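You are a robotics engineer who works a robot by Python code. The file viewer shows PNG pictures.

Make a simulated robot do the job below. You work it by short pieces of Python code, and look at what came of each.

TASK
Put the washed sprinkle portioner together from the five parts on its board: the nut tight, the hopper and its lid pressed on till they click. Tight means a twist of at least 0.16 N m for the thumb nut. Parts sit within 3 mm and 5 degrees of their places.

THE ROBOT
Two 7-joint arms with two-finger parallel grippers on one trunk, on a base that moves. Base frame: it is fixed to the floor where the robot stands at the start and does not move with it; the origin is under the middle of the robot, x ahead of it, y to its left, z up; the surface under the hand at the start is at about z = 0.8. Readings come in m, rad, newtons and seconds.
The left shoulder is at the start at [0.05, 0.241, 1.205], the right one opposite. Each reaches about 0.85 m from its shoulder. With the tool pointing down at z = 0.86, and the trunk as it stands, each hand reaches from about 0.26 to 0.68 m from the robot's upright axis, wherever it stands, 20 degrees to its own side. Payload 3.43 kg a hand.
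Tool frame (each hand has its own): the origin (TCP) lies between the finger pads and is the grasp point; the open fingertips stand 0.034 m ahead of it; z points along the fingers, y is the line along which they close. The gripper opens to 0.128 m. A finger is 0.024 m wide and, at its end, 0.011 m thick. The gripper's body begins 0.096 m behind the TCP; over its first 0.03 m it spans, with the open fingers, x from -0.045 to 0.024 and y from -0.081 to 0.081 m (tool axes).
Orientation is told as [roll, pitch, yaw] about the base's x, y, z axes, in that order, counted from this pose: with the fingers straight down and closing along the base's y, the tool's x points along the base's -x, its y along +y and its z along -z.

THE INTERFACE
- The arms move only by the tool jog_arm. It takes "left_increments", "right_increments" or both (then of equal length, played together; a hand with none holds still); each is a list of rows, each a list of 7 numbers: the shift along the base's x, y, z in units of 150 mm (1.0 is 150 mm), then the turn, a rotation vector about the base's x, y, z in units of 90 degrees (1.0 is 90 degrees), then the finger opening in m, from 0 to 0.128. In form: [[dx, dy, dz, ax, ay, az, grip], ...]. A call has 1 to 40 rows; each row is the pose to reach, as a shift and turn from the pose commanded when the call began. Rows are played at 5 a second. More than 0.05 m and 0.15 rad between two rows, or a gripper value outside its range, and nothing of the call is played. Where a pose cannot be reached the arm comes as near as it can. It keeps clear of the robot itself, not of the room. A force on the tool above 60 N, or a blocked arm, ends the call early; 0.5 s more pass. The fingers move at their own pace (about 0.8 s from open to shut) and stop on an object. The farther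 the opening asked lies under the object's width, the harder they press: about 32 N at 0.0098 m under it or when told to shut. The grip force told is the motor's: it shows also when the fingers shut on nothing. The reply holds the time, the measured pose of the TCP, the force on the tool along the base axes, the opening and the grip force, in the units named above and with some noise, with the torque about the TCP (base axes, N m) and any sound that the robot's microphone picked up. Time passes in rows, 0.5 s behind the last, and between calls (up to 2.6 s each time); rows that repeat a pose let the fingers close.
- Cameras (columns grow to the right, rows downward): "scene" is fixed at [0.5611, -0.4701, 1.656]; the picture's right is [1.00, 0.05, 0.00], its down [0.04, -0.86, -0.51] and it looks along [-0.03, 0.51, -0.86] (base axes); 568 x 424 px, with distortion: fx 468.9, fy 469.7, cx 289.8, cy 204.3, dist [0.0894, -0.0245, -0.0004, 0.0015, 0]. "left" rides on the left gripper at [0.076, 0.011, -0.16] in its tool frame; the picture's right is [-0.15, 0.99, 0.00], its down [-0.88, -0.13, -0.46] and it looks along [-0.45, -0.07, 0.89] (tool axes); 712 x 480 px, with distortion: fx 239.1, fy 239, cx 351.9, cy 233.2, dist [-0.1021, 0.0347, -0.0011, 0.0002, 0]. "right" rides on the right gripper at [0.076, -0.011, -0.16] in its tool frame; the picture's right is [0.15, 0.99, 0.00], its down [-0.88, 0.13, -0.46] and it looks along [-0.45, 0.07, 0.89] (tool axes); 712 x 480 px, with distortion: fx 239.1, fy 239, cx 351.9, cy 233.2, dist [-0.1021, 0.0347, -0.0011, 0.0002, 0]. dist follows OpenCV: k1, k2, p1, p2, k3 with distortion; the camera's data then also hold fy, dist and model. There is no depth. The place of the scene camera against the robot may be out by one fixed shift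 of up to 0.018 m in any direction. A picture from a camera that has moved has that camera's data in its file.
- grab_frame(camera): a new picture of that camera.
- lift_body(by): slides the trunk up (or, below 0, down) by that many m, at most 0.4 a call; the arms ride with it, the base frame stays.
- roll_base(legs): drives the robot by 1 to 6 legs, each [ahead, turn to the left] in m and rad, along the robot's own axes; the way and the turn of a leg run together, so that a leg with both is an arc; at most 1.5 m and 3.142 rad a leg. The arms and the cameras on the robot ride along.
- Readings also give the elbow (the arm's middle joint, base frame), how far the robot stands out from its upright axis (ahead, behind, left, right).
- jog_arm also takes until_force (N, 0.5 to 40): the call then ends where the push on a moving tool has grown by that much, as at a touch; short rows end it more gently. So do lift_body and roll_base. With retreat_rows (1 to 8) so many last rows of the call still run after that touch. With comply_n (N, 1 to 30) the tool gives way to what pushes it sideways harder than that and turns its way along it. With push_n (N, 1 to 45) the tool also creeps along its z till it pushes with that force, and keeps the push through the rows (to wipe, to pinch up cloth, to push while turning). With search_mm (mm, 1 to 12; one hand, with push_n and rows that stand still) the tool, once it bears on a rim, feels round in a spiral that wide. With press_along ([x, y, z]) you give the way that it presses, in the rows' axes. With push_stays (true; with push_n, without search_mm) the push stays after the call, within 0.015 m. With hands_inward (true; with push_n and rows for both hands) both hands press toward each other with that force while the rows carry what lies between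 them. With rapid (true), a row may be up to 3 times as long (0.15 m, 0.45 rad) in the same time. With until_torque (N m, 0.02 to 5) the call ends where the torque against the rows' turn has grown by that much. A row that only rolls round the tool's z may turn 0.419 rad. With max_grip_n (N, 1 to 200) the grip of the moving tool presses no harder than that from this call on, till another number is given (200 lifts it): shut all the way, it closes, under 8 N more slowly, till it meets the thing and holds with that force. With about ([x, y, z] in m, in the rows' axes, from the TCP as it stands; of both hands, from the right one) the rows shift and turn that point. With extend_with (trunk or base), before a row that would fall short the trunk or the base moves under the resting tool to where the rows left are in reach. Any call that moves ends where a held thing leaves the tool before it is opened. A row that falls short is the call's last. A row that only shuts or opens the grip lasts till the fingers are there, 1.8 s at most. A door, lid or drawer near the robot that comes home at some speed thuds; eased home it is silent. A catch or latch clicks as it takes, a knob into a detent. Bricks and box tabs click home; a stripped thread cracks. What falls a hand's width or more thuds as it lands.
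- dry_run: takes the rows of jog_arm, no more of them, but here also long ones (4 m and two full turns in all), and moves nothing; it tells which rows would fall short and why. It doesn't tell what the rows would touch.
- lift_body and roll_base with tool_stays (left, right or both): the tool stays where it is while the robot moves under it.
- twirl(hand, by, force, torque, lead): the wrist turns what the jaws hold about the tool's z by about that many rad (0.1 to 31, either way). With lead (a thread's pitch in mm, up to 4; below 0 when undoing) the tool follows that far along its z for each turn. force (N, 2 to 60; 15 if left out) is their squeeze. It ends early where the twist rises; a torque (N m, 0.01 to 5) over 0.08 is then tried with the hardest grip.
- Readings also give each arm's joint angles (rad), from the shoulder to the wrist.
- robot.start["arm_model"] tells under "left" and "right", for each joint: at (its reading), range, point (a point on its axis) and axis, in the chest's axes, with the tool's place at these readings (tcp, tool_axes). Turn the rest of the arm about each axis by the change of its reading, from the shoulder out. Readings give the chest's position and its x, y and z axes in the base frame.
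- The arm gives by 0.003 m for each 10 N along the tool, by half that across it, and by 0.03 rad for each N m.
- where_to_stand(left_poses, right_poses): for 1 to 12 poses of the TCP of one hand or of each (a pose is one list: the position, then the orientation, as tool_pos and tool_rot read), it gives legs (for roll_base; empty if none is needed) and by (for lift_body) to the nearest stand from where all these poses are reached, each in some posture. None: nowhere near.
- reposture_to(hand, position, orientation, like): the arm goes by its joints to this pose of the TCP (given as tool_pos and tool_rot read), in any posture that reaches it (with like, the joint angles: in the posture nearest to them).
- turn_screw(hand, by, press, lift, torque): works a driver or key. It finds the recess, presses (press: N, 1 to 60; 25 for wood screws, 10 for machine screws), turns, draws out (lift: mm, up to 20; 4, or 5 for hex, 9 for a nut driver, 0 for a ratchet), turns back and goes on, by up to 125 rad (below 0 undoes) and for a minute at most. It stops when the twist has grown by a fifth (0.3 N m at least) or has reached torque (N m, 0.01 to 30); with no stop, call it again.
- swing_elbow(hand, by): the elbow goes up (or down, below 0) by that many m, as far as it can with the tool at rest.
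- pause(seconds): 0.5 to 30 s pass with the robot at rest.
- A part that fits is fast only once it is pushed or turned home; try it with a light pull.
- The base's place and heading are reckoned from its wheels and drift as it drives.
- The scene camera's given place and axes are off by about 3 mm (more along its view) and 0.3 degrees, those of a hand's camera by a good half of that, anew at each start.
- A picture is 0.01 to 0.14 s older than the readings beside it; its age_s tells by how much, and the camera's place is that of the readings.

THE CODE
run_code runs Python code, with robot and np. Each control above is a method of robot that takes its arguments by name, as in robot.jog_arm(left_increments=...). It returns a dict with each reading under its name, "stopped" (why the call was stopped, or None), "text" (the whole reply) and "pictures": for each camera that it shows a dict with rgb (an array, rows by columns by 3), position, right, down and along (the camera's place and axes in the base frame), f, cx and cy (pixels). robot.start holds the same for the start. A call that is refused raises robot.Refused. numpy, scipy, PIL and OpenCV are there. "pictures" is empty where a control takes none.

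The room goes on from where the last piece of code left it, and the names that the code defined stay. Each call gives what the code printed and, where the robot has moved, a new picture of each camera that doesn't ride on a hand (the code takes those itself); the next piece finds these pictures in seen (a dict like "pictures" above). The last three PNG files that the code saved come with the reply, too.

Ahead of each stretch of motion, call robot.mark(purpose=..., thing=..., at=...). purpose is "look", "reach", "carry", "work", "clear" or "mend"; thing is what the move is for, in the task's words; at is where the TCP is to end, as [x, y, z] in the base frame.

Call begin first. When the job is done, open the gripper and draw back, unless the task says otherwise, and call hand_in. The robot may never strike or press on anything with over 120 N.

Request:
begin()

```text
The code runs in /workdir/runs/start0.
t: 0.0
left_tool_pos: [0.4173, 0.1421, 1.149]
left_tool_rot: [0.0, -0.002, 0.001]
left_contact_force: [-0.1, 0.1, 0.8]
left_torque: [-0.01, 0.01, 0.01]
left_grip_width: 0.1283
left_gripper_force: 0.0
left_joint angles: [2.0, 0.623, -1.534, 1.758, -1.169, 1.78, -1.957]
left_elbow: [0.288, 0.4039, 1.3185]
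right_tool_pos: [0.3755, -0.2321, 1.1849]
right_tool_rot: [0.0, 0.001, -0.003]
right_contact_force: [1.0, -0.3, 0.2]
right_torque: [-0.01, 0.01, 0.0]
right_grip_width: 0.1279
right_gripper_force: 0.0
right_joint angles: [-0.515, 2.337, 0.969, 1.89, 2.276, -1.606, 0.88]
right_elbow: [0.1715, -0.4534, 1.3975]
trunk travel left (down, up): [-0.376, 0.025]
robot x, y, heading: [-0.0015, 0.0016, -0.001]
stands out: [0.461, 0.28, 0.466, 0.526]
chest position: [0.0004, -0.0003, 1.2054]
chest axes: [[1.0, 0.0, 0.0], [0.0, 1.0, 0.0], [0.0, 0.0, 1.0]]
at 0 s; pictures: scene
```

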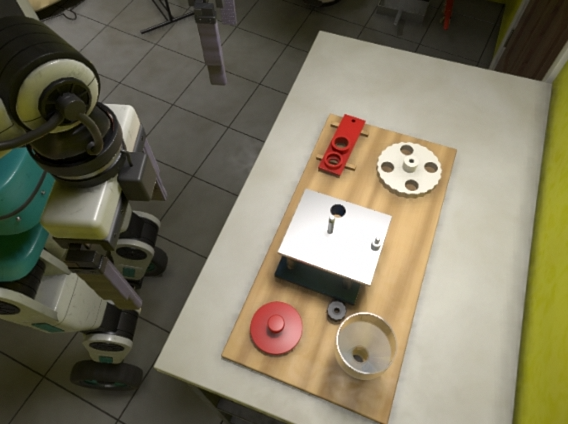

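```python
from PIL import Image
import cv2, json
print(robot.start.keys())
for k,v in robot.start.items():
    if k not in('pictures','text'): print(k, v)
p=robot.start['pictures']['scene']
print({k:v for k,v in p.items() if k!='rgb'})
def save(rgb,name,box=None,s=3):
    im=Image.fromarray(rgb)
    if box: im=im.crop(box)
    im=im.resize((int(im.width*s),int(im.height*s)),Image.LANCZOS); im.save(name)
save(p['rgb'],'s.png',(200,90,480,424),4)
l=robot.grab_frame(camera='left'); r=robot.grab_frame(camera='right')
print(l.keys())
save(l['pictures']['left']['rgb'],'l.png',s=2);save(r['pictures']['right']['rgb'],'r.png',s=2)
print({k:v for k,v in l['pictures']['left'].items() if k!='rgb'})
```

```text
dict_keys(['stopped', 'text', 't', 'left_tool_pos', 'left_tool_rot', 'left_contact_force', 'left_torque', 'left_grip_width', 'left_gripper_force', 'left_joint angles', 'left_elbow', 'right_tool_pos', 'right_tool_rot', 'right_contact_force', 'right_torque', 'right_grip_width', 'right_gripper_force', 'right_joint angles', 'right_elbow', 'trunk travel left (down, up)', 'robot x, y, heading', 'stands out', 'chest position', 'chest axes', 'pictures', 'arm_model'])
stopped None
t 0.0
left_tool_pos [0.4173, 0.1421, 1.149]
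left_tool_rot [0.0, -0.002, 0.001]
left_contact_force [-0.1, 0.1, 0.8]
left_torque [-0.01, 0.01, 0.01]
left_grip_width 0.1283
left_gripper_force 0.0
left_joint angles [2.0, 0.623, -1.534, 1.758, -1.169, 1.78, -1.957]
left_elbow [0.288, 0.4039, 1.3185]
right_tool_pos [0.3755, -0.2321, 1.1849]
right_tool_rot [0.0, 0.001, -0.003]
right_contact_force [1.0, -0.3, 0.2]
right_torque [-0.01, 0.01, 0.0]
right_grip_width 0.1279
right_gripper_force 0.0
right_joint angles [-0.515, 2.337, 0.969, 1.89, 2.276, -1.606, 0.88]
right_elbow [0.1715, -0.4534, 1.3975]
trunk travel left (down, up) [-0.376, 0.025]
robot x, y, heading [-0.0015, 0.0016, -0.001]
stands out [0.461, 0.28, 0.466, 0.526]
chest position [0.0004, -0.0003, 1.2054]
chest axes [[1.0, 0.0, 0.0], [0.0, 1.0, 0.0], [0.0, 0.0, 1.0]]
arm_model {'left': {'at': [2.00015, 0.62291, -1.53467, 1.75772, -1.16937, 1.78058, -1.95721], 'range': [[-1.15192, 2.96706], [-0.40143, 2.56563], [-2.56563, 2.56563], [0.03491, 2.51327], [-2.86234, 2.86234], [-2.00713, 2.00713], [-3.00197, 3.00197]], 'point': [[0.05, 0.1767, 0.0], [0.05, 0.2411, 0.0], [0.1187, 0.2954, 0.0314], [0.2892, 0.4058, 0.1103], [0.3411, 0.3273, 0.138], [0.4163, 0.1425, 0.1804], [0.4164, 0.1425, 0.1254]], 'axis': [[0.0, -1.0, 0.0], [-0.4163, 0.0, 0.9092], [-0.7384, -0.5834, -0.3381], [0.4353, -0.0294, -0.8998], [-0.3689, 0.9059, -0.208], [0.9261, 0.3774, 0.0013], [-0.0011, -0.0008, 1.0]], 'slides': [False, False, False, False, False, False, False], 'tcp': [0.4166, 0.1426, -0.0556], 'tool_axes': [[-1.0, -0.0005, -0.0011], [-0.0005, 1.0, 0.0008], [0.0011, 0.0008, -1.0]]}, 'right': {'at': [-0.5154, 2.337, 0.96936, 1.89072, 2.27539, -1.6064, 0.88034], 'range': [[-1.15192, 2.96706], [-0.40143, 2.56563], [-2.56563, 2.56563], [0.03491, 2.51327], [-2.86234, 2.86234], [-2.00713, 2.00713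], [-3.00197, 3.00197]], 'point': [[0.05, -0.1768, 0.0], [0.05, -0.2412, 0.0], [0.0818, -0.3082, 0.0561], [0.1716, -0.4531, 0.1918], [0.2443, -0.3893, 0.2082], [0.3744, -0.2324, 0.2157], [0.3744, -0.2324, 0.1607]], 'axis': [[0.0, -1.0, 0.0], [-0.8701, 0.0, 0.4928], [0.3417, -0.7206, 0.6033], [-0.5166, 0.3923, 0.7611], [0.6378, 0.7693, 0.0364], [0.7698, -0.6383, 0.0004], [0.0008, 0.0004, -1.0]], 'slides': [False, False, False, False, False, False, False], 'tcp': [0.3746, -0.2323, -0.0203], 'tool_axes': [[-1.0, 0.0018, -0.0008], [0.0018, 1.0, 0.0004], [0.0008, 0.0004, -1.0]]}}
{'position': array([ 0.5611, -0.4701,  1.656 ]), 'right': array([0.9987, 0.0515, 0.    ]), 'down': array([ 0.0443, -0.859 , -0.5101]), 'along': array([-0.0263,  0.5094, -0.8601]), 'f': 468.9, 'cx': 289.8, 'cy': 204.3, 'fy': 469.7, 'dist': array([ 0.0894, -0.0245, -0.0004,  0.0015,  0.    ]), 'model': 'radial', 'age_s': 0.05}
dict_keys(['stopped', 'text', 'taken', 'pictures'])
{'position': array([0.3411, 0.1531, 1.3082]), 'right': array([1.465e-01, 9.892e-01, 7.000e-04]), 'down': array([ 0.8805, -0.1307,  0.4557]), 'along': array([ 0.4509, -0.0661, -0.8901]), 'f': 239.1, 'cx': 351.9, 'cy': 233.2, 'fy': 239.0, 'dist': array([-0.1021,  0.0347, -0.0011,  0.0002,  0.    ]), 'model': 'radial', 'age_s': 0.026}
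at 0 s; pictures: s.png, l.png, r.png
```

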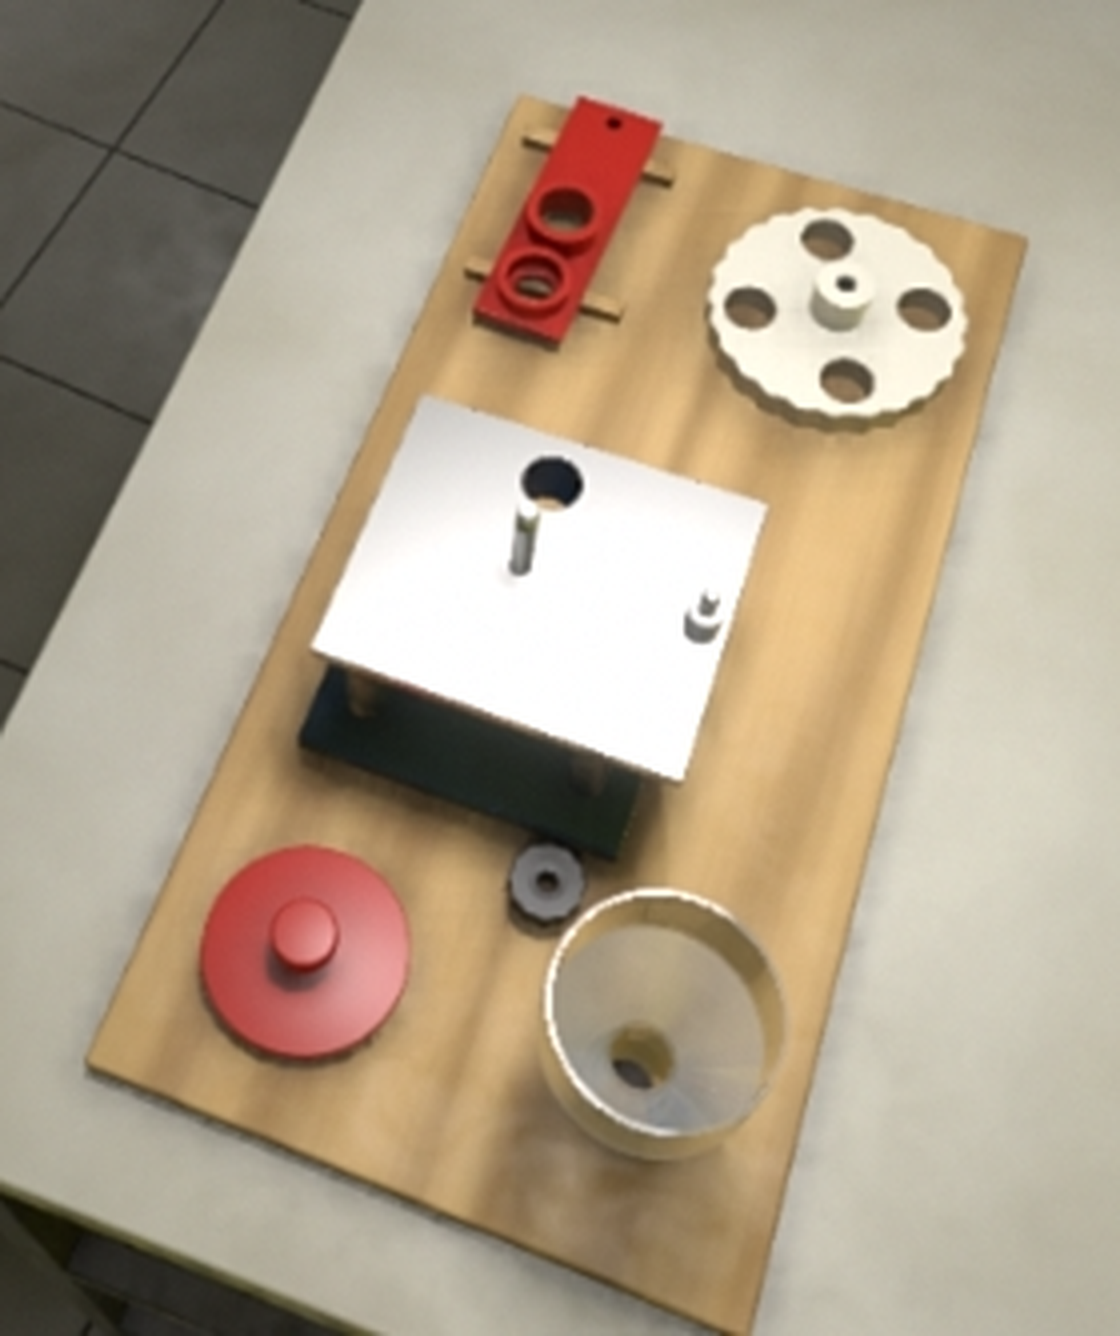

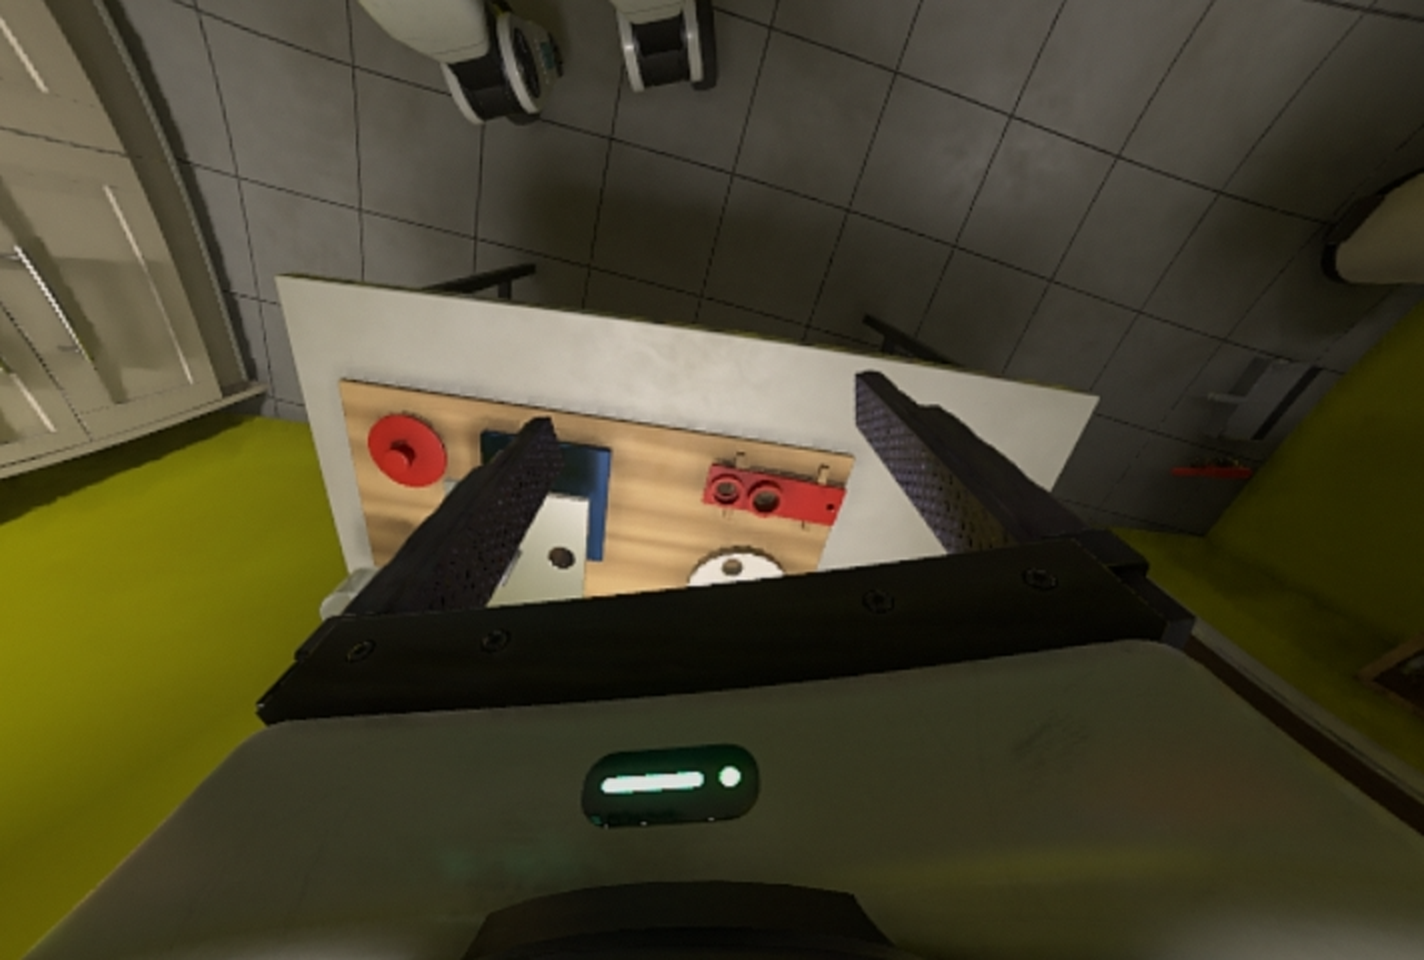

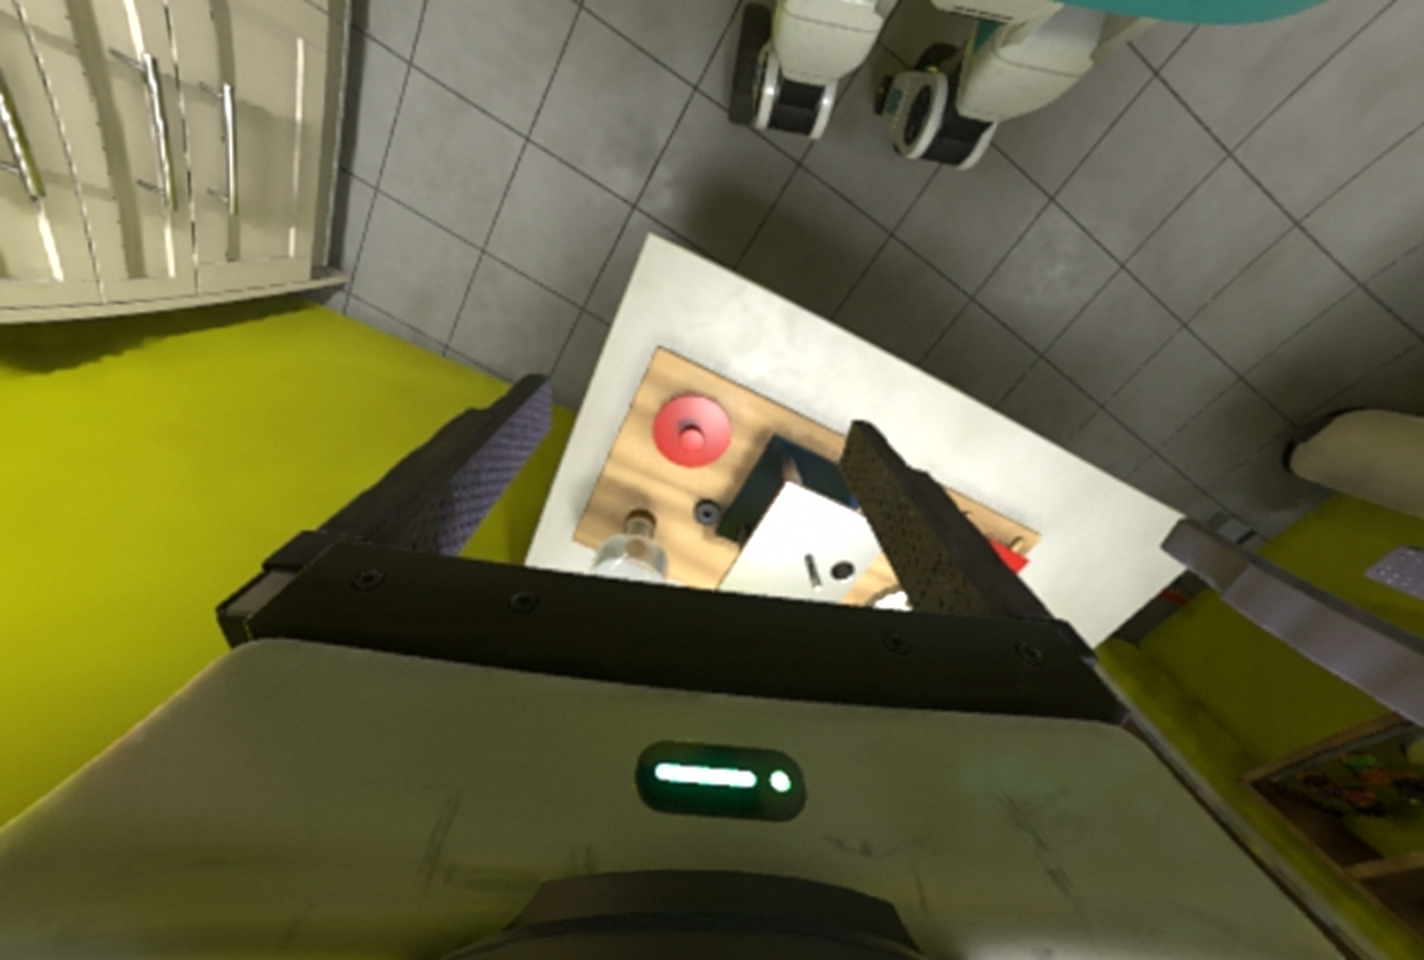

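```python
def grab(cam,n=6):
    ps=[robot.grab_frame(camera=cam)['pictures'][cam] for i in range(n)]
    p=dict(ps[-1]); p['rgb']=np.clip(np.mean([q['rgb'].astype(float) for q in ps],0)+.5,0,255).astype(np.uint8)
    for k in('position','right','down','along'): p[k]=np.mean([q[k] for q in ps],0)
    return p
def K(p): return np.array([[p['f'],0,p['cx']],[0,p['fy'],p['cy']],[0,0,1.]])
def Rm(p):
    R=np.array([p['right'],p['down'],p['along']]); u,s,vt=np.linalg.svd(R); return u@vt
def ray(p,uv):
    q=cv2.undistortPointsIter(np.array(uv,float).reshape(-1,1,2),K(p),np.array(p['dist'],float),None,None,(3,100,1e-10)).reshape(-1,2)
    d=np.c_[q,np.ones(len(q))]@Rm(p); d/=np.linalg.norm(d,axis=1)[:,None]
    return d[0] if np.ndim(uv)==1 else d
def onz(p,uv,z):
    d=ray(p,uv); t=(z-p['position'][2])/d[...,2]
    return p['position']+d*np.asarray(t)[...,None]
def proj(p,X):
    X=np.array(X,float); c=(X.reshape(-1,3)-p['position'])@Rm(p).T
    q,_=cv2.projectPoints(c,np.zeros(3),np.zeros(3),K(p),np.array(p['dist'],float))
    q=q.reshape(-1,2); return q[0] if X.ndim==1 else q
def tri(obs):
    A=np.zeros((3,3));b=np.zeros(3)
    for p,uv in obs:
        d=ray(p,uv);M=np.eye(3)-np.outer(d,d);A+=M;b+=M@p['position']
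    X=np.linalg.solve(A,b); return X,[np.round(proj(p,X)-uv,1) for p,uv in obs]
from PIL import ImageDraw
def zoom(p,name,box,s=8,pts=None,gamma=1,curves=None,step=10):
    rgb=p['rgb'] if isinstance(p,dict) else p
    if gamma!=1: rgb=(255*(rgb/255.)**gamma).astype(np.uint8)
    im=Image.fromarray(rgb).crop(box); im=im.resize((im.width*s,im.height*s),Image.BICUBIC)
    d=ImageDraw.Draw(im)
    f=lambda u,v:((u-box[0]+.5)*s,(v-box[1]+.5)*s)
    for u in range(-(-box[0]//step)*step,box[2],step):
        x=f(u,0)[0]; d.line([x,0,x,8],fill=(0,255,255)); d.text((x+2,8),str(u),fill=(0,255,255))
    for v in range(-(-box[1]//step)*step,box[3],step):
        y=f(0,v)[1]; d.line([0,y,8,y],fill=(0,255,255)); d.text((10,y-5),str(v),fill=(0,255,255))
    if pts is not None:
        for u,v in pts:
            x,y=f(u,v); d.line([x-5,y,x+5,y],fill=(0,255,0)); d.line([x,y-5,x,y+5],fill=(0,255,0))
    for c in curves or []:
        d.line([f(*q) for q in c],fill=(0,255,0))
    im.save(name)
S0=grab('scene',12);L0=grab('left',12);R0=grab('right',12)
zoom(S0,'a.png',(305,100,465,210),8)
zoom(S0,'b.png',(265,180,405,310),8)
zoom(S0,'c.png',(235,285,410,400),8)
```

```text
at 0 s; pictures: a.png, b.png, c.png
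```

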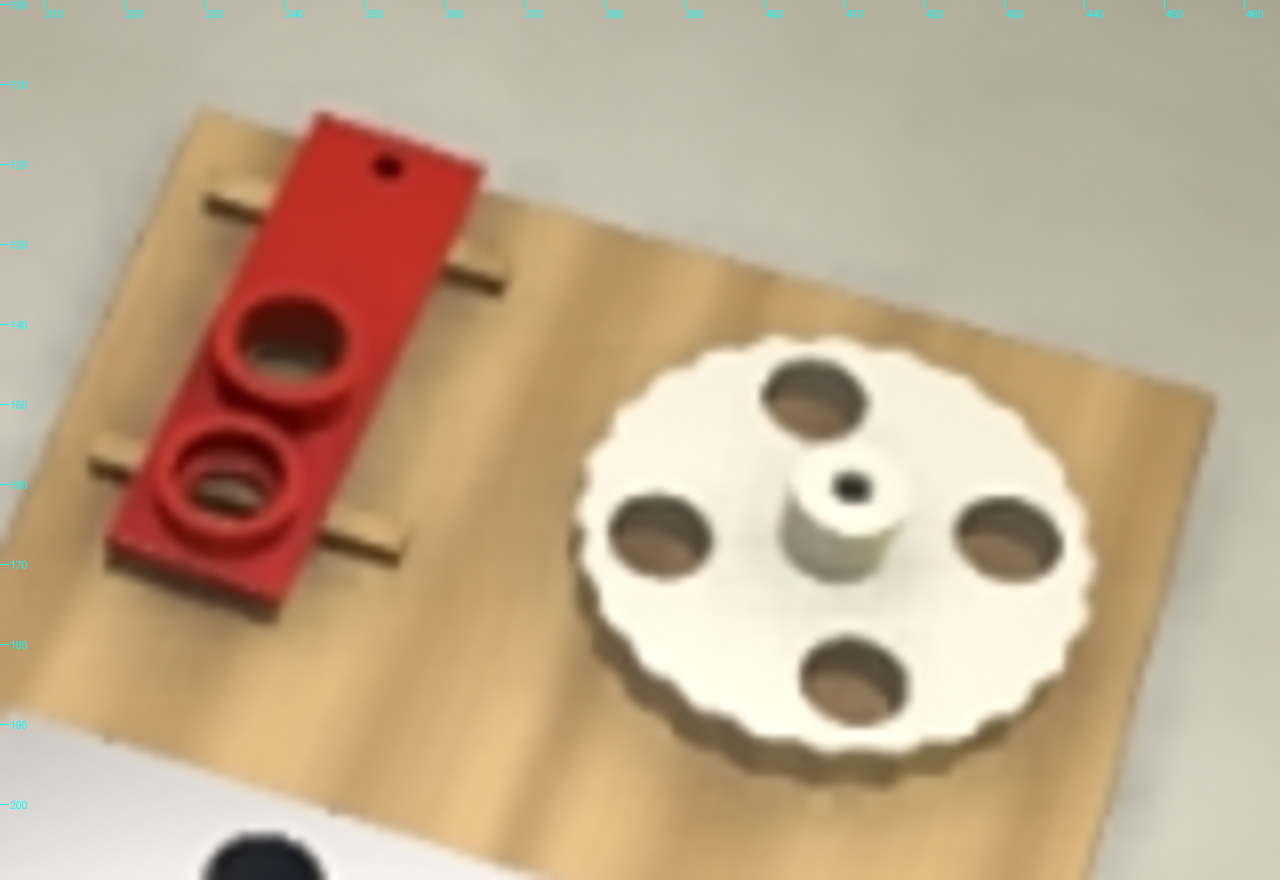

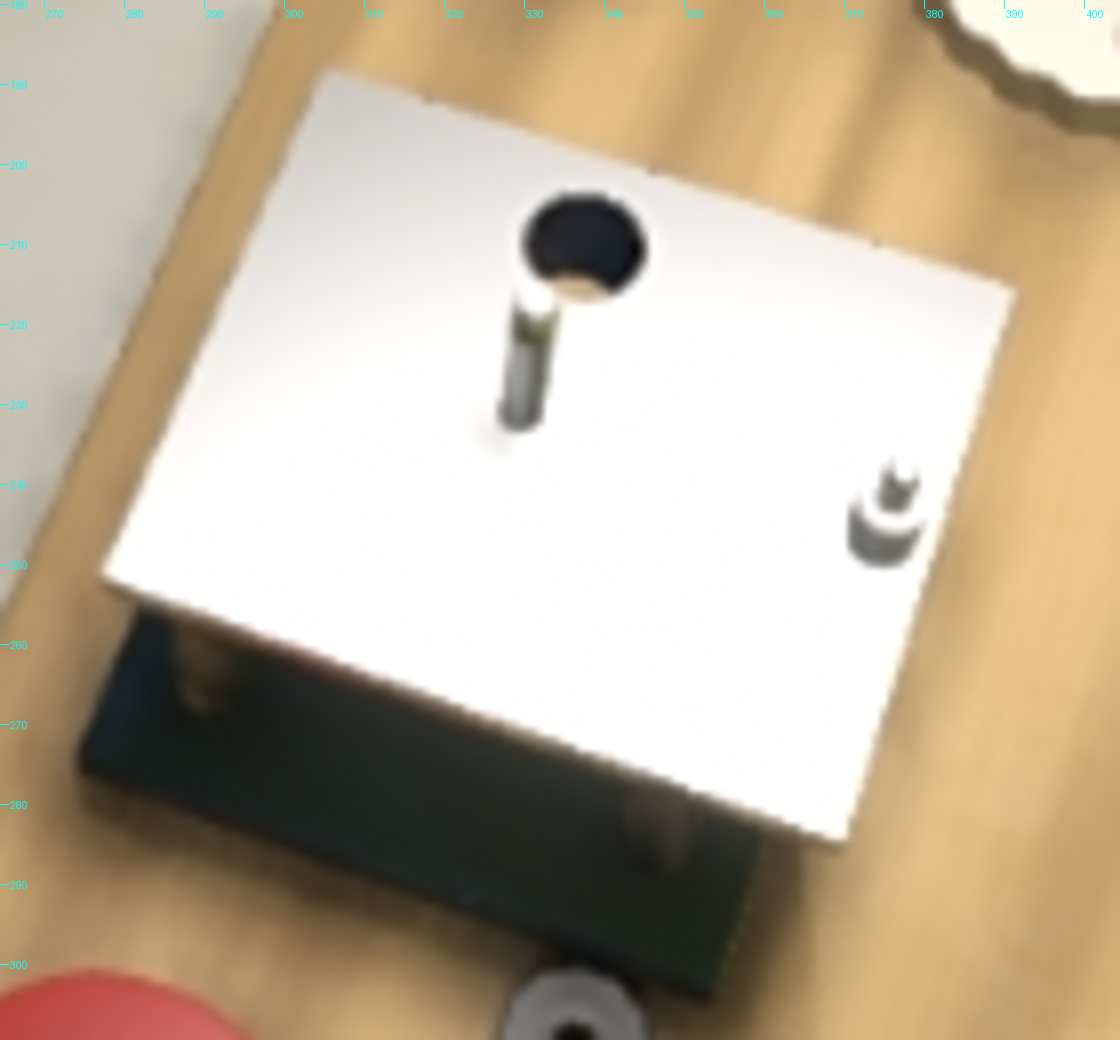

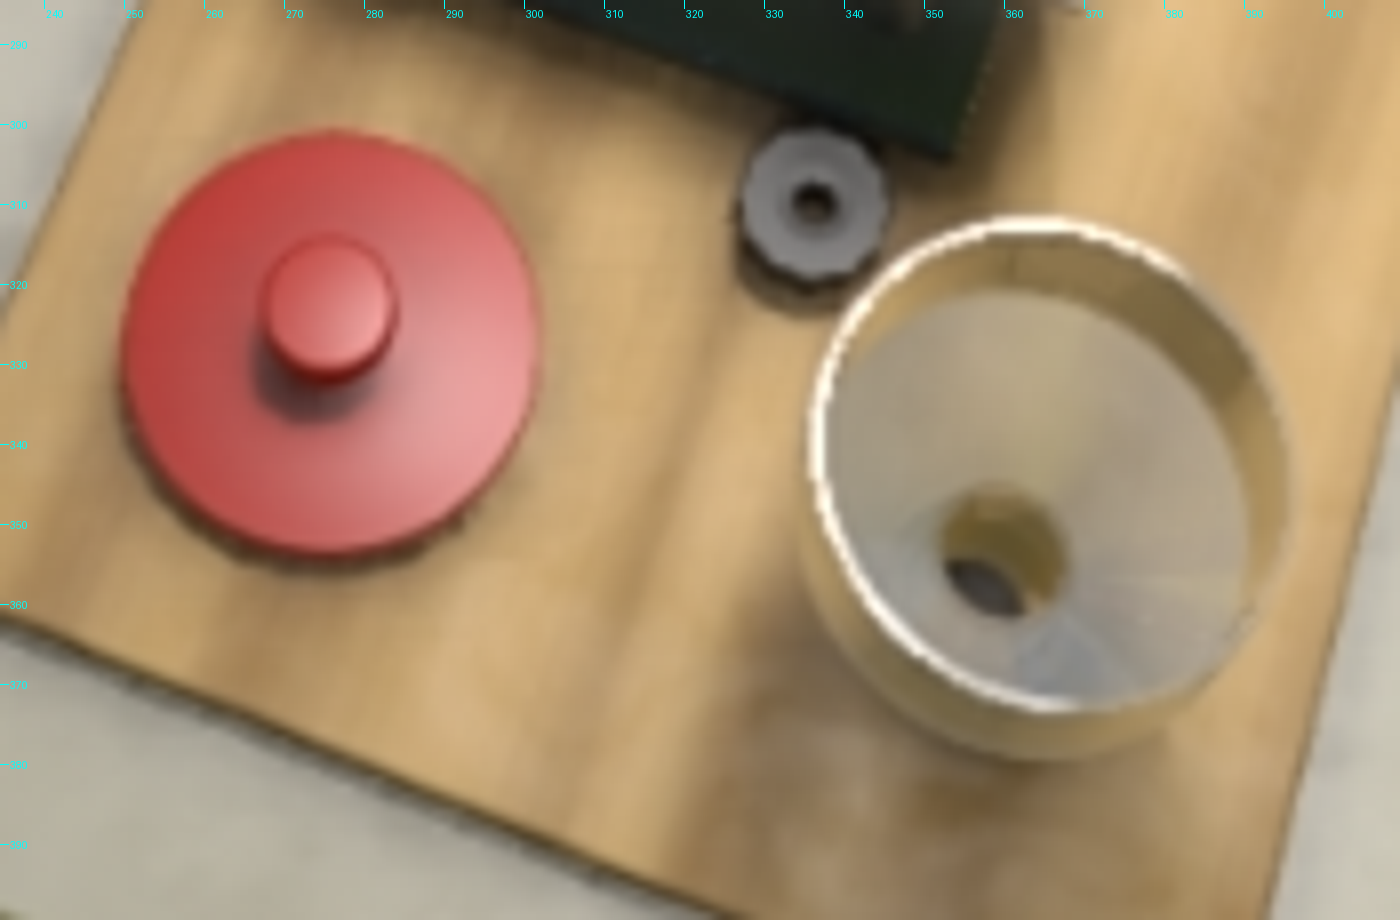

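```python
zoom(L0,'a.png',(155,175,315,315),8,gamma=.7)
zoom(L0,'b.png',(325,210,445,305),10,gamma=.7)
zoom(R0,'c.png',(280,165,460,315),8,gamma=.8)
```

```text
at 0 s; pictures: a.png, b.png, c.png
```

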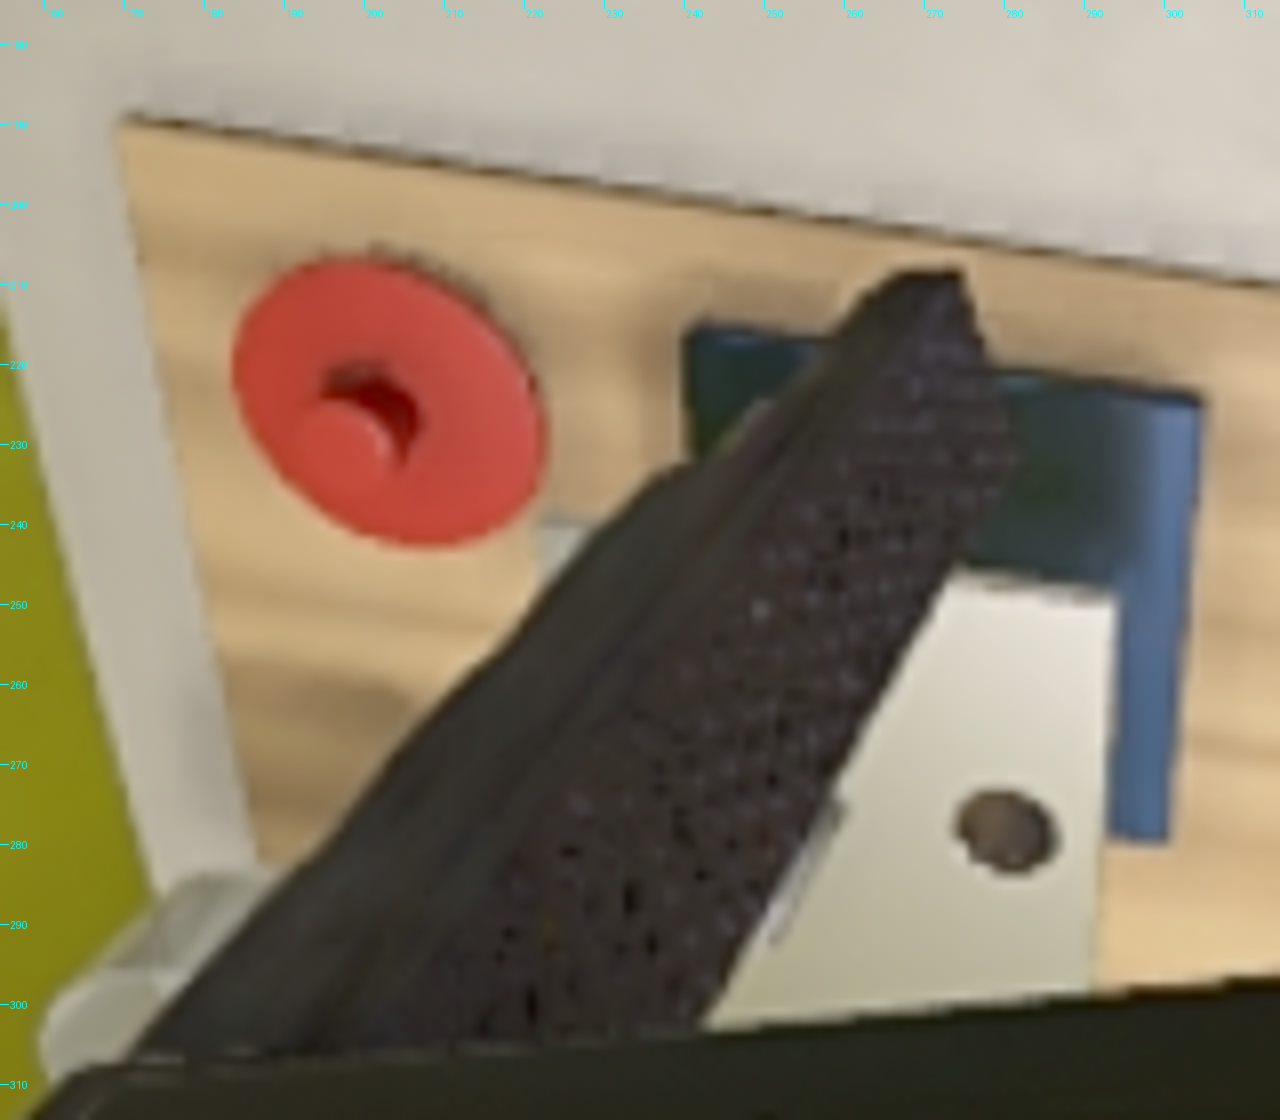

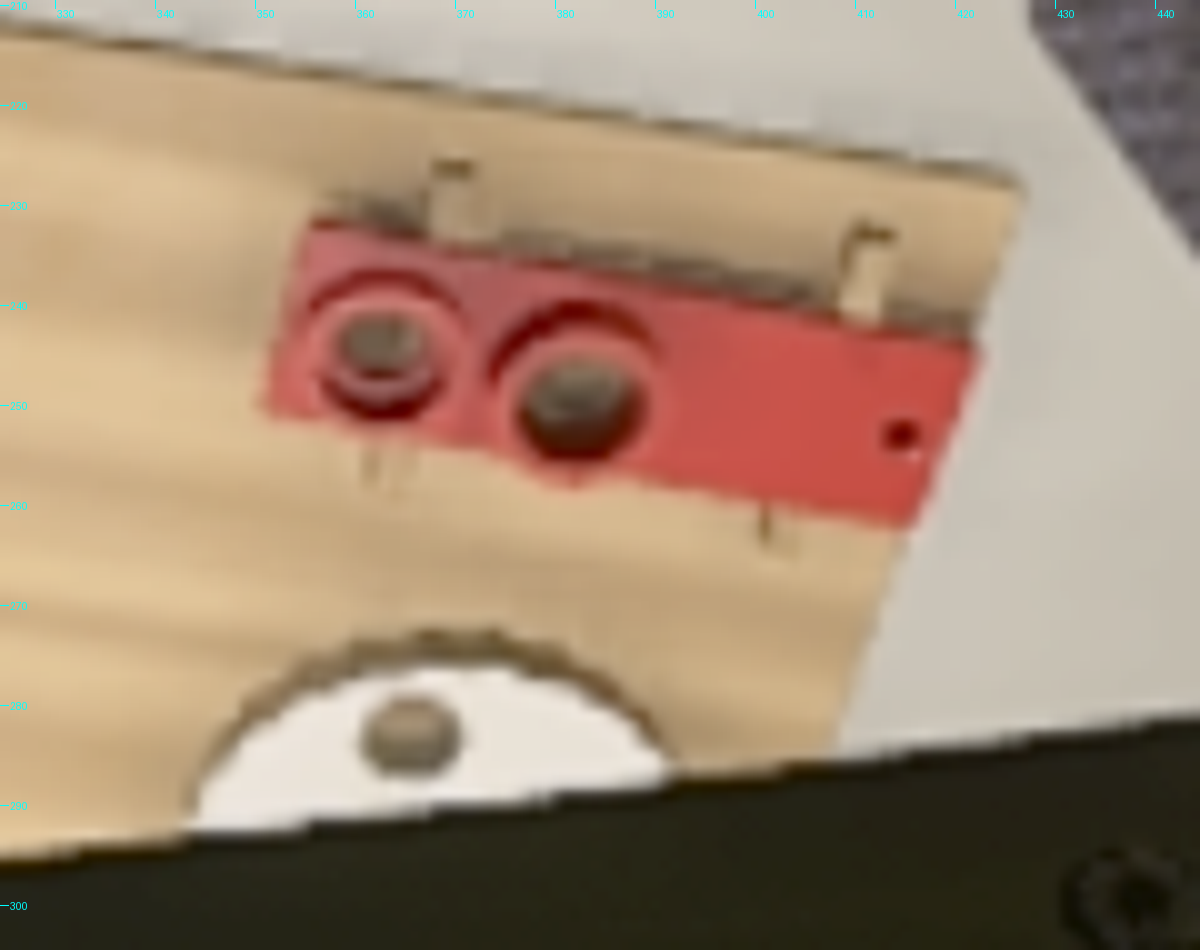

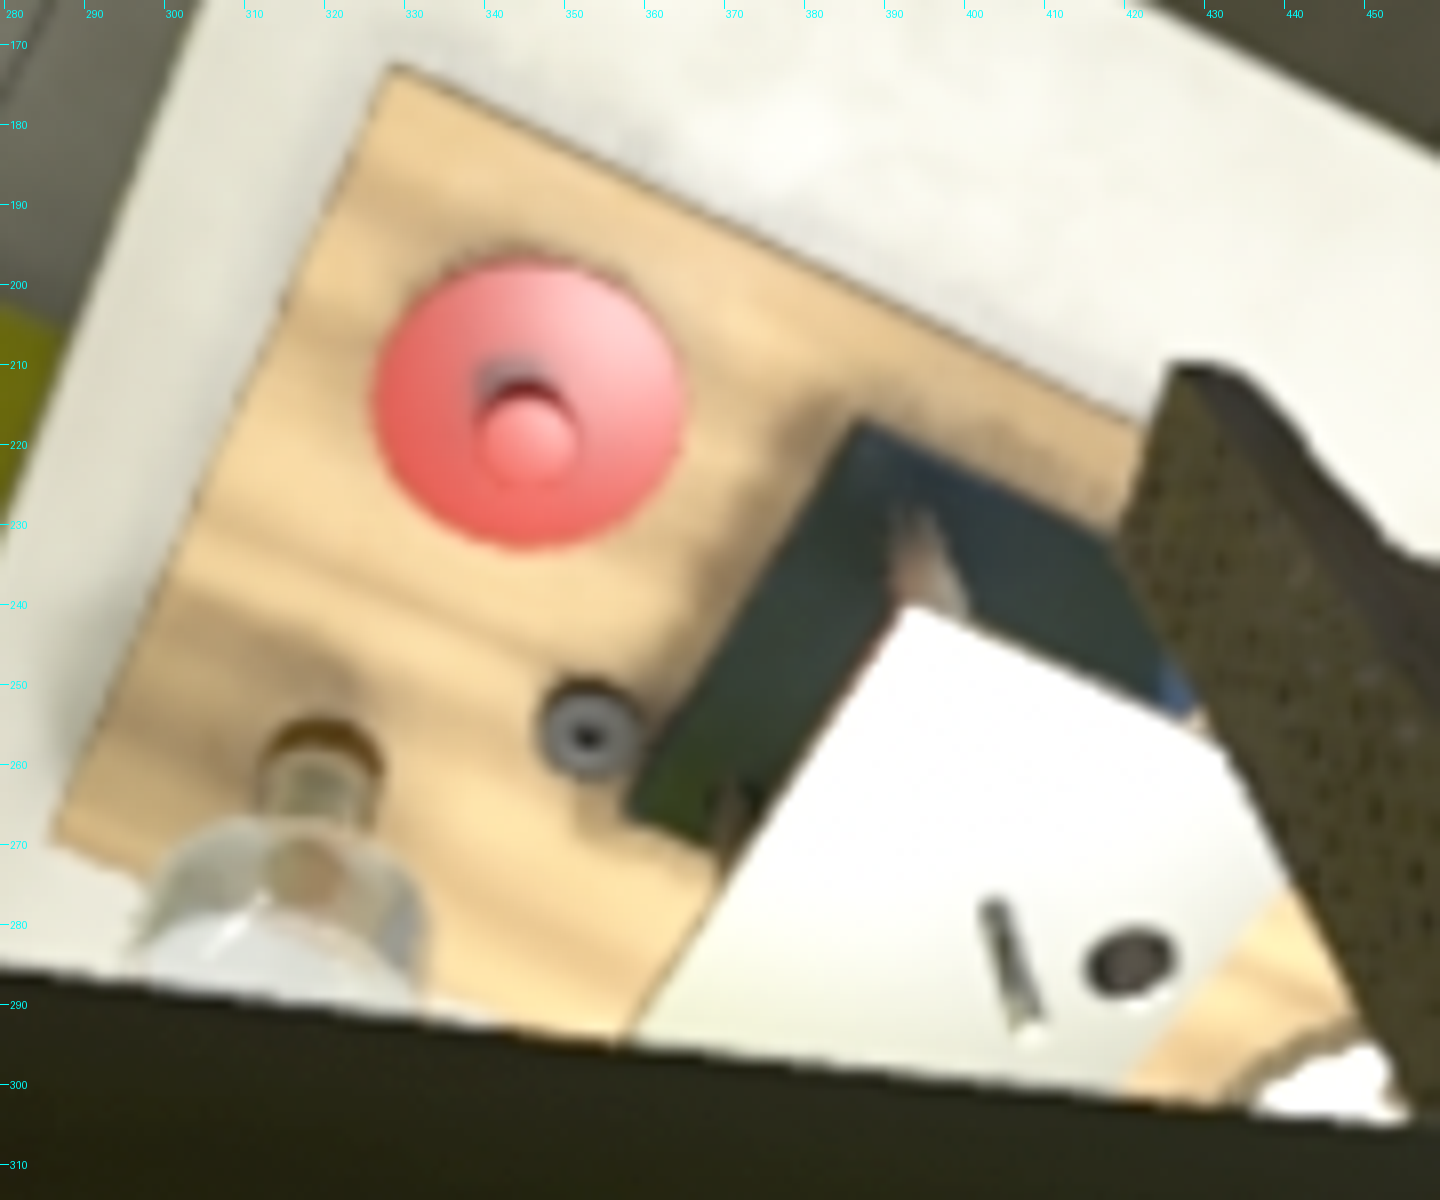

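```python
from scipy.optimize import least_squares
from scipy.spatial.transform import Rotation as Rot
np.set_printoptions(precision=4,suppress=True,linewidth=150)
O={'bc_r':dict(S=(221.3,355),L=(169.3,189.5),R=(328.5,172.4)),
'bc_l':dict(S=(329.5,112.6),L=(427.2,227.8)),
'knob':dict(S=(275.6,322.6),L=(197.6,230.4),R=(345.5,219.8)),
'nut':dict(S=(336.4,309.9),R=(353,256.6)),
'phole':dict(S=(337.6,210.4),L=(280.3,278.4),R=(420.9,284.8)),
'axb':dict(S=(329.5,231.4),R=(403.6,278.3)),
'axt':dict(S=(331.6,216.6),R=(408,293.3)),
'pc_r':dict(S=(277.3,251.4),R=(393,239.8)),
'pc_l':dict(S=(305.1,188),L=(293.9,249.3)),
'sh':dict(S=(353,120.3),L=(414.6,253)),
'mr':dict(S=(341.1,142),L=(382.5,250.5)),
'er':dict(S=(333.3,158.7),L=(362.7,246.2)),
'wh':dict(S=(387,166.4),L=(365.6,283.2)),
'tc_r':dict(S=(154,367),L=(137.5,137),R=(324.5,116.5)),
'tc_l':dict(S=(320,30.5),L=(549,198)),
}
def adj(p,x):
    q=dict(p); q['position']=p['position']+x[:3]; R=Rot.from_rotvec(x[3:6])
    for k in('right','down','along'): q[k]=R.apply(p[k])
    return q
def res(x):
    C=dict(S=adj(S0,x[:6]),L=adj(L0,x[6:12]),R=adj(R0,x[12:18]));r=[]
    for i,(k,o) in enumerate(O.items()):
        for c,uv in o.items(): r+=list((proj(C[c],x[18+3*i:21+3*i])-uv)/.5)
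    r+=list(x[:3]/.01)+list(x[3:6]/.005)+list(x[6:9]/.002)+list(x[9:12]/.003)+list(x[12:15]/.002)+list(x[15:18]/.003)
    return np.array(r)
C=dict(S=S0,L=L0,R=R0)
x0=np.r_[np.zeros(18),np.concatenate([tri([(C[c],uv) for c,uv in o.items()])[0] for o in O.values()])]
s=least_squares(res,x0);print(s.x[:18].reshape(3,6),s.cost)
for i,k in enumerate(O): print(k,s.x[18+3*i:21+3*i])
sx=s.x[:6].copy(); S=adj(S0,sx)
```

```text
[[-0.0022  0.0024  0.0013 -0.      0.0002  0.0029]
 [ 0.0014 -0.0001 -0.0002  0.001  -0.002   0.0003]
 [-0.0013  0.      0.0002 -0.0007  0.0021 -0.0001]] 4.9286469284562555
bc_r [ 0.4272 -0.2775  0.8053]
bc_l [0.6113 0.2947 0.8046]
knob [ 0.521  -0.226   0.8417]
nut [ 0.6281 -0.1922  0.8252]
phole [ 0.6227 -0.0371  0.9177]
axb [ 0.608  -0.0825  0.9204]
axt [ 0.6076 -0.082   0.9714]
pc_r [ 0.5182 -0.1257  0.9171]
pc_l [0.5612 0.0087 0.9149]
sh [0.6648 0.2588 0.8225]
mr [0.6361 0.1817 0.8386]
er [0.6197 0.138  0.8356]
wh [0.7359 0.1312 0.825 ]
tc_r [ 0.3113 -0.3002  0.7958]
tc_l [0.5825 0.5969 0.7897]
at 0 s; pictures: none, as the robot has not moved
```

```python
def A(x,y): return (305+x/8-.5,100+y/8-.5)
def B(x,y): return (265+x/8-.5,180+y/8-.5)
def Cc(x,y): return (235+x/8-.5,285+y/8-.5)
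def circ(p,uvs,z):
    P=onz(p,np.array(uvs),z)[:,:2]
    a=np.linalg.lstsq(np.c_[2*P,np.ones(len(P))],(P**2).sum(1),rcond=None)[0]
    r=np.sqrt(a[2]+a[0]**2+a[1]**2); return a[:2],round(2*r,4)
def zon(p,uv,xy):
    d=ray(p,uv); t=np.dot(np.array(xy)-p['position'][:2],d[:2])/np.dot(d[:2],d[:2]); return p['position']+t*d
H=[onz(S,A(*q),.821) for q in[(660,535),(813,399),(1008,539),(853,681)]];print(np.array(H),np.mean(H,0))
wc=np.mean(H,0)[:2]
print('hubtop',zon(S,A(852,487),wc))
print('wheel',circ(S,[A(578,525),A(820,337),A(1095,560),A(850,750)],.821))
print('hub',circ(S,[A(793,487),A(850,535),A(908,490)],.847))
print('bridge',[onz(S,A(*q),.8225) for q in[(318,111),(487,165),(278,598),(106,538)]])
print('mid ring',circ(S,[A(213,345),A(290,408),A(368,345)],.8386),circ(S,[A(235,340),A(293,294),A(350,340),A(293,386)],.8386))
print('end ring',circ(S,[A(153,480),A(228,543),A(306,480)],.8356),circ(S,[A(171,474),A(230,427),A(290,474),A(230,522)],.8356))
print('deck',[onz(S,B(*q),.917) for q in[(102,575),(325,68),(1017,291),(846,842)]])
ab=onz(S,B(520,415),.917);print('axle',ab, zon(S,B(537,297),ab[:2]))
pb=onz(S,B(880,540),.917);print('post',pb,zon(S,B(892,503),pb[:2]),zon(S,B(901,470),pb[:2]),np.linalg.norm(pb-ab))
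print('lid',circ(S,[Cc(122,345),Cc(330,129),Cc(540,340),Cc(330,552)],.82),circ(S,[Cc(263,305),Cc(329,236),Cc(396,305),Cc(329,372)],.8417))
print('lid z',zon(S,Cc(331,341),[.521,-.226]))
print('nut',circ(S,[Cc(741,203),Cc(815,128),Cc(889,203),Cc(815,278)],.825))
for z in(.88,.9,.92): print('hopper',z,circ(S,[Cc(808,440),Cc(1030,215),Cc(1297,490),Cc(1070,712)],z))
print('hopper base',onz(R0,(319.7,261),.806),onz(R0,(319.3,264),.815))
```

```text
[[0.7367 0.1341 0.821 ]
 [0.7807 0.1821 0.821 ]
 [0.8293 0.1374 0.821 ]
 [0.7848 0.0895 0.821 ]] [0.7829 0.1358 0.821 ]
hubtop [0.7829 0.1358 0.8438]
wheel (array([0.7832, 0.1359]), np.float64(0.1364))
hub (array([0.7816, 0.1327]), np.float64(0.0298))
bridge [array([0.6447, 0.2785, 0.8225]), array([0.6931, 0.2605, 0.8225]), array([0.6337, 0.1072, 0.8225]), array([0.5872, 0.1243, 0.8225])]
mid ring (array([0.6354, 0.1797]), np.float64(0.0424)) (array([0.636 , 0.1818]), np.float64(0.0316))
end ring (array([0.6194, 0.1357]), np.float64(0.0411)) (array([0.6197, 0.1378]), np.float64(0.0318))
deck [array([ 0.5182, -0.125 ,  0.917 ]), array([0.5616, 0.0076, 0.917 ]), array([ 0.7191, -0.0436,  0.917 ]), array([ 0.6764, -0.1767,  0.917 ])]
axle [ 0.6081 -0.0812  0.917 ] [ 0.6078 -0.0811  0.9704]
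post [ 0.6862 -0.1072  0.917 ] [ 0.686  -0.1072  0.935 ] [ 0.6855 -0.107   0.9502] 0.0823041785222555
lid (array([ 0.5205, -0.2263]), np.float64(0.0938)) (array([ 0.5207, -0.2259]), np.float64(0.0295))
lid z [ 0.5203 -0.2261  0.8138]
nut (array([ 0.6281, -0.1919]), np.float64(0.034))
hopper 0.88 (array([ 0.6714, -0.2595]), np.float64(0.0987))
hopper 0.9 (array([ 0.6685, -0.2648]), np.float64(0.0961))
hopper 0.92 (array([ 0.6656, -0.2702]), np.float64(0.0936))
hopper base [ 0.6701 -0.2771  0.806 ] [ 0.6737 -0.2768  0.815 ]
at 0 s; pictures: none, as the robot has not moved
```

```python
for uv in[(267,134),(210,145),(252,140),(433,158),(475,182)]: print('table foot',onz(L0,uv,0.03))
for uv in[(250,60),(330,43),(352,43)]: print('wheels L',onz(L0,uv,0.15))
for uv in[(395,67),(370,61),(480,83)]: print('wheels R',onz(R0,uv,0.15))
for z in (.6,.8,1.0): print(z,'teal',onz(R0,(600,10),z),onz(S,(54,180),z),onz(S,(47,240),z))
print(robot.where_to_stand(left_poses=[[.783,.136,.858,0,0,0],[.783,.136,.95,0,0,0],[.608,-.081,1.05,0,0,-.8],[.636,.182,.858,0,0,1.2],[.608,-.081,1.03,0,0,-.33]],
  right_poses=[[.628,-.192,.843,0,0,1.25],[.668,-.272,.93,0,0,0],[.564,-.066,1.15,0,0,0],[.52,-.226,.855,0,0,0]]))
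save(S0['rgb'],'a.png',(0,0,300,424),3)
```

```text
table foot [ 0.3667 -0.285   0.03  ]
table foot [ 0.3658 -0.6021  0.03  ]
table foot [ 0.3815 -0.3708  0.03  ]
table foot [0.6114 0.5457 0.03  ]
table foot [0.773  0.7821 0.03  ]
wheels L [ 0.0687 -0.2328  0.15  ]
wheels L [0.0656 0.1056 0.15  ]
wheels L [0.0789 0.193  0.15  ]
wheels R [ 0.0899 -0.0874  0.15  ]
wheels R [ 0.0845 -0.197   0.15  ]
wheels R [0.0851 0.2996 0.15  ]
0.6 teal [-0.0189  0.3266  0.6   ] [-0.1045  0.199   0.6   ] [-0.067  0.024  0.6  ]
0.8 teal [0.0667 0.1735 0.8   ] [0.0209 0.0729 0.8   ] [ 0.0514 -0.069   0.8   ]
1.0 teal [0.1523 0.0203 1.    ] [ 0.1464 -0.0533  1.    ] [ 0.1698 -0.1621  1.    ]
{'stopped': None, 'text': 'legs: [[0.225, 0.0], [0.0, -0.262]]\nby: 0.0', 'legs': [[0.225, 0.0], [0.0, -0.262]], 'by': 0.0, 'pictures': {}}
at 0 s; pictures: scene, a.png
```

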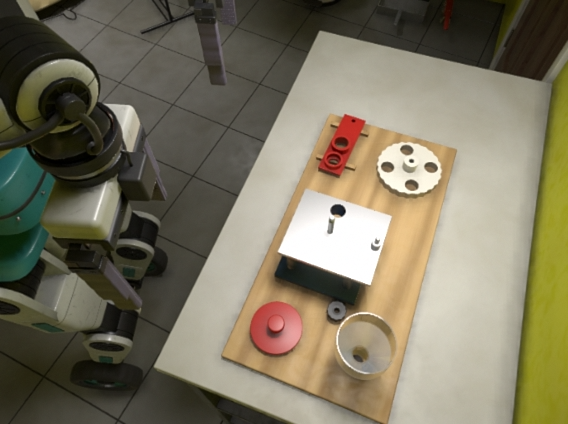

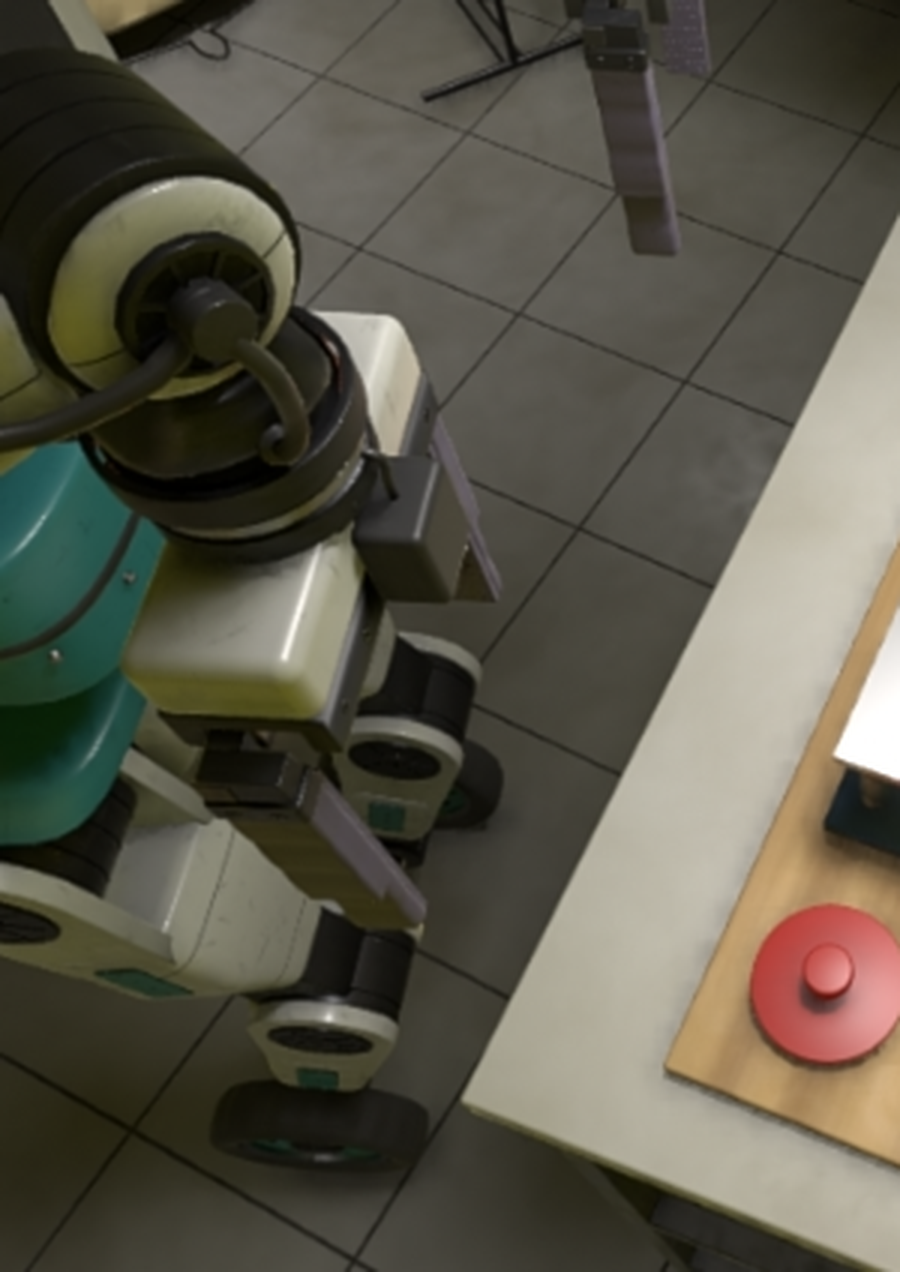

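```python
robot.mark(purpose='reach',thing='portioning wheel',at=[0.597,0.142,1.149])
st=robot.roll_base(legs=[[0.18,0.0]]);print(st['text'])
L1=grab('left');R1=grab('right')
zoom(L1,'a.png',(100,80,460,320),4,gamma=.8,step=20);zoom(R1,'b.png',(240,60,600,320),4,gamma=.8,step=20)
```

```text
t: 1.9
left_tool_pos: [0.5958, 0.1432, 1.1506]
left_tool_rot: [0.0, 0.0, 0.002]
left_contact_force: [0.0, 0.9, -0.1]
left_torque: [-0.04, 0.0, -0.01]
left_grip_width: 0.1283
left_gripper_force: 0.0
left_joint angles: [2.0, 0.623, -1.534, 1.758, -1.169, 1.78, -1.957]
left_elbow: [0.4683, 0.4061, 1.3143]
right_tool_pos: [0.5549, -0.2309, 1.1852]
right_tool_rot: [0.0, 0.001, -0.002]
right_contact_force: [0.3, 0.6, 0.4]
right_torque: [-0.03, -0.01, 0.03]
right_grip_width: 0.1279
right_gripper_force: 0.1
right_joint angles: [-0.515, 2.337, 0.969, 1.89, 2.276, -1.606, 0.88]
right_elbow: [0.3504, -0.4528, 1.3976]
trunk travel left (down, up): [-0.376, 0.025]
robot x, y, heading: [0.1775, -0.0061, -0.002]
stands out: [0.462, 0.28, 0.466, 0.526]
chest position: [0.1794, -0.0002, 1.2051]
chest axes: [[1.0, 0.0013, -0.0004], [-0.0013, 1.0, 0.0], [0.0004, 0.0, 1.0]]
at 2 s; pictures: scene, a.png, b.png
```

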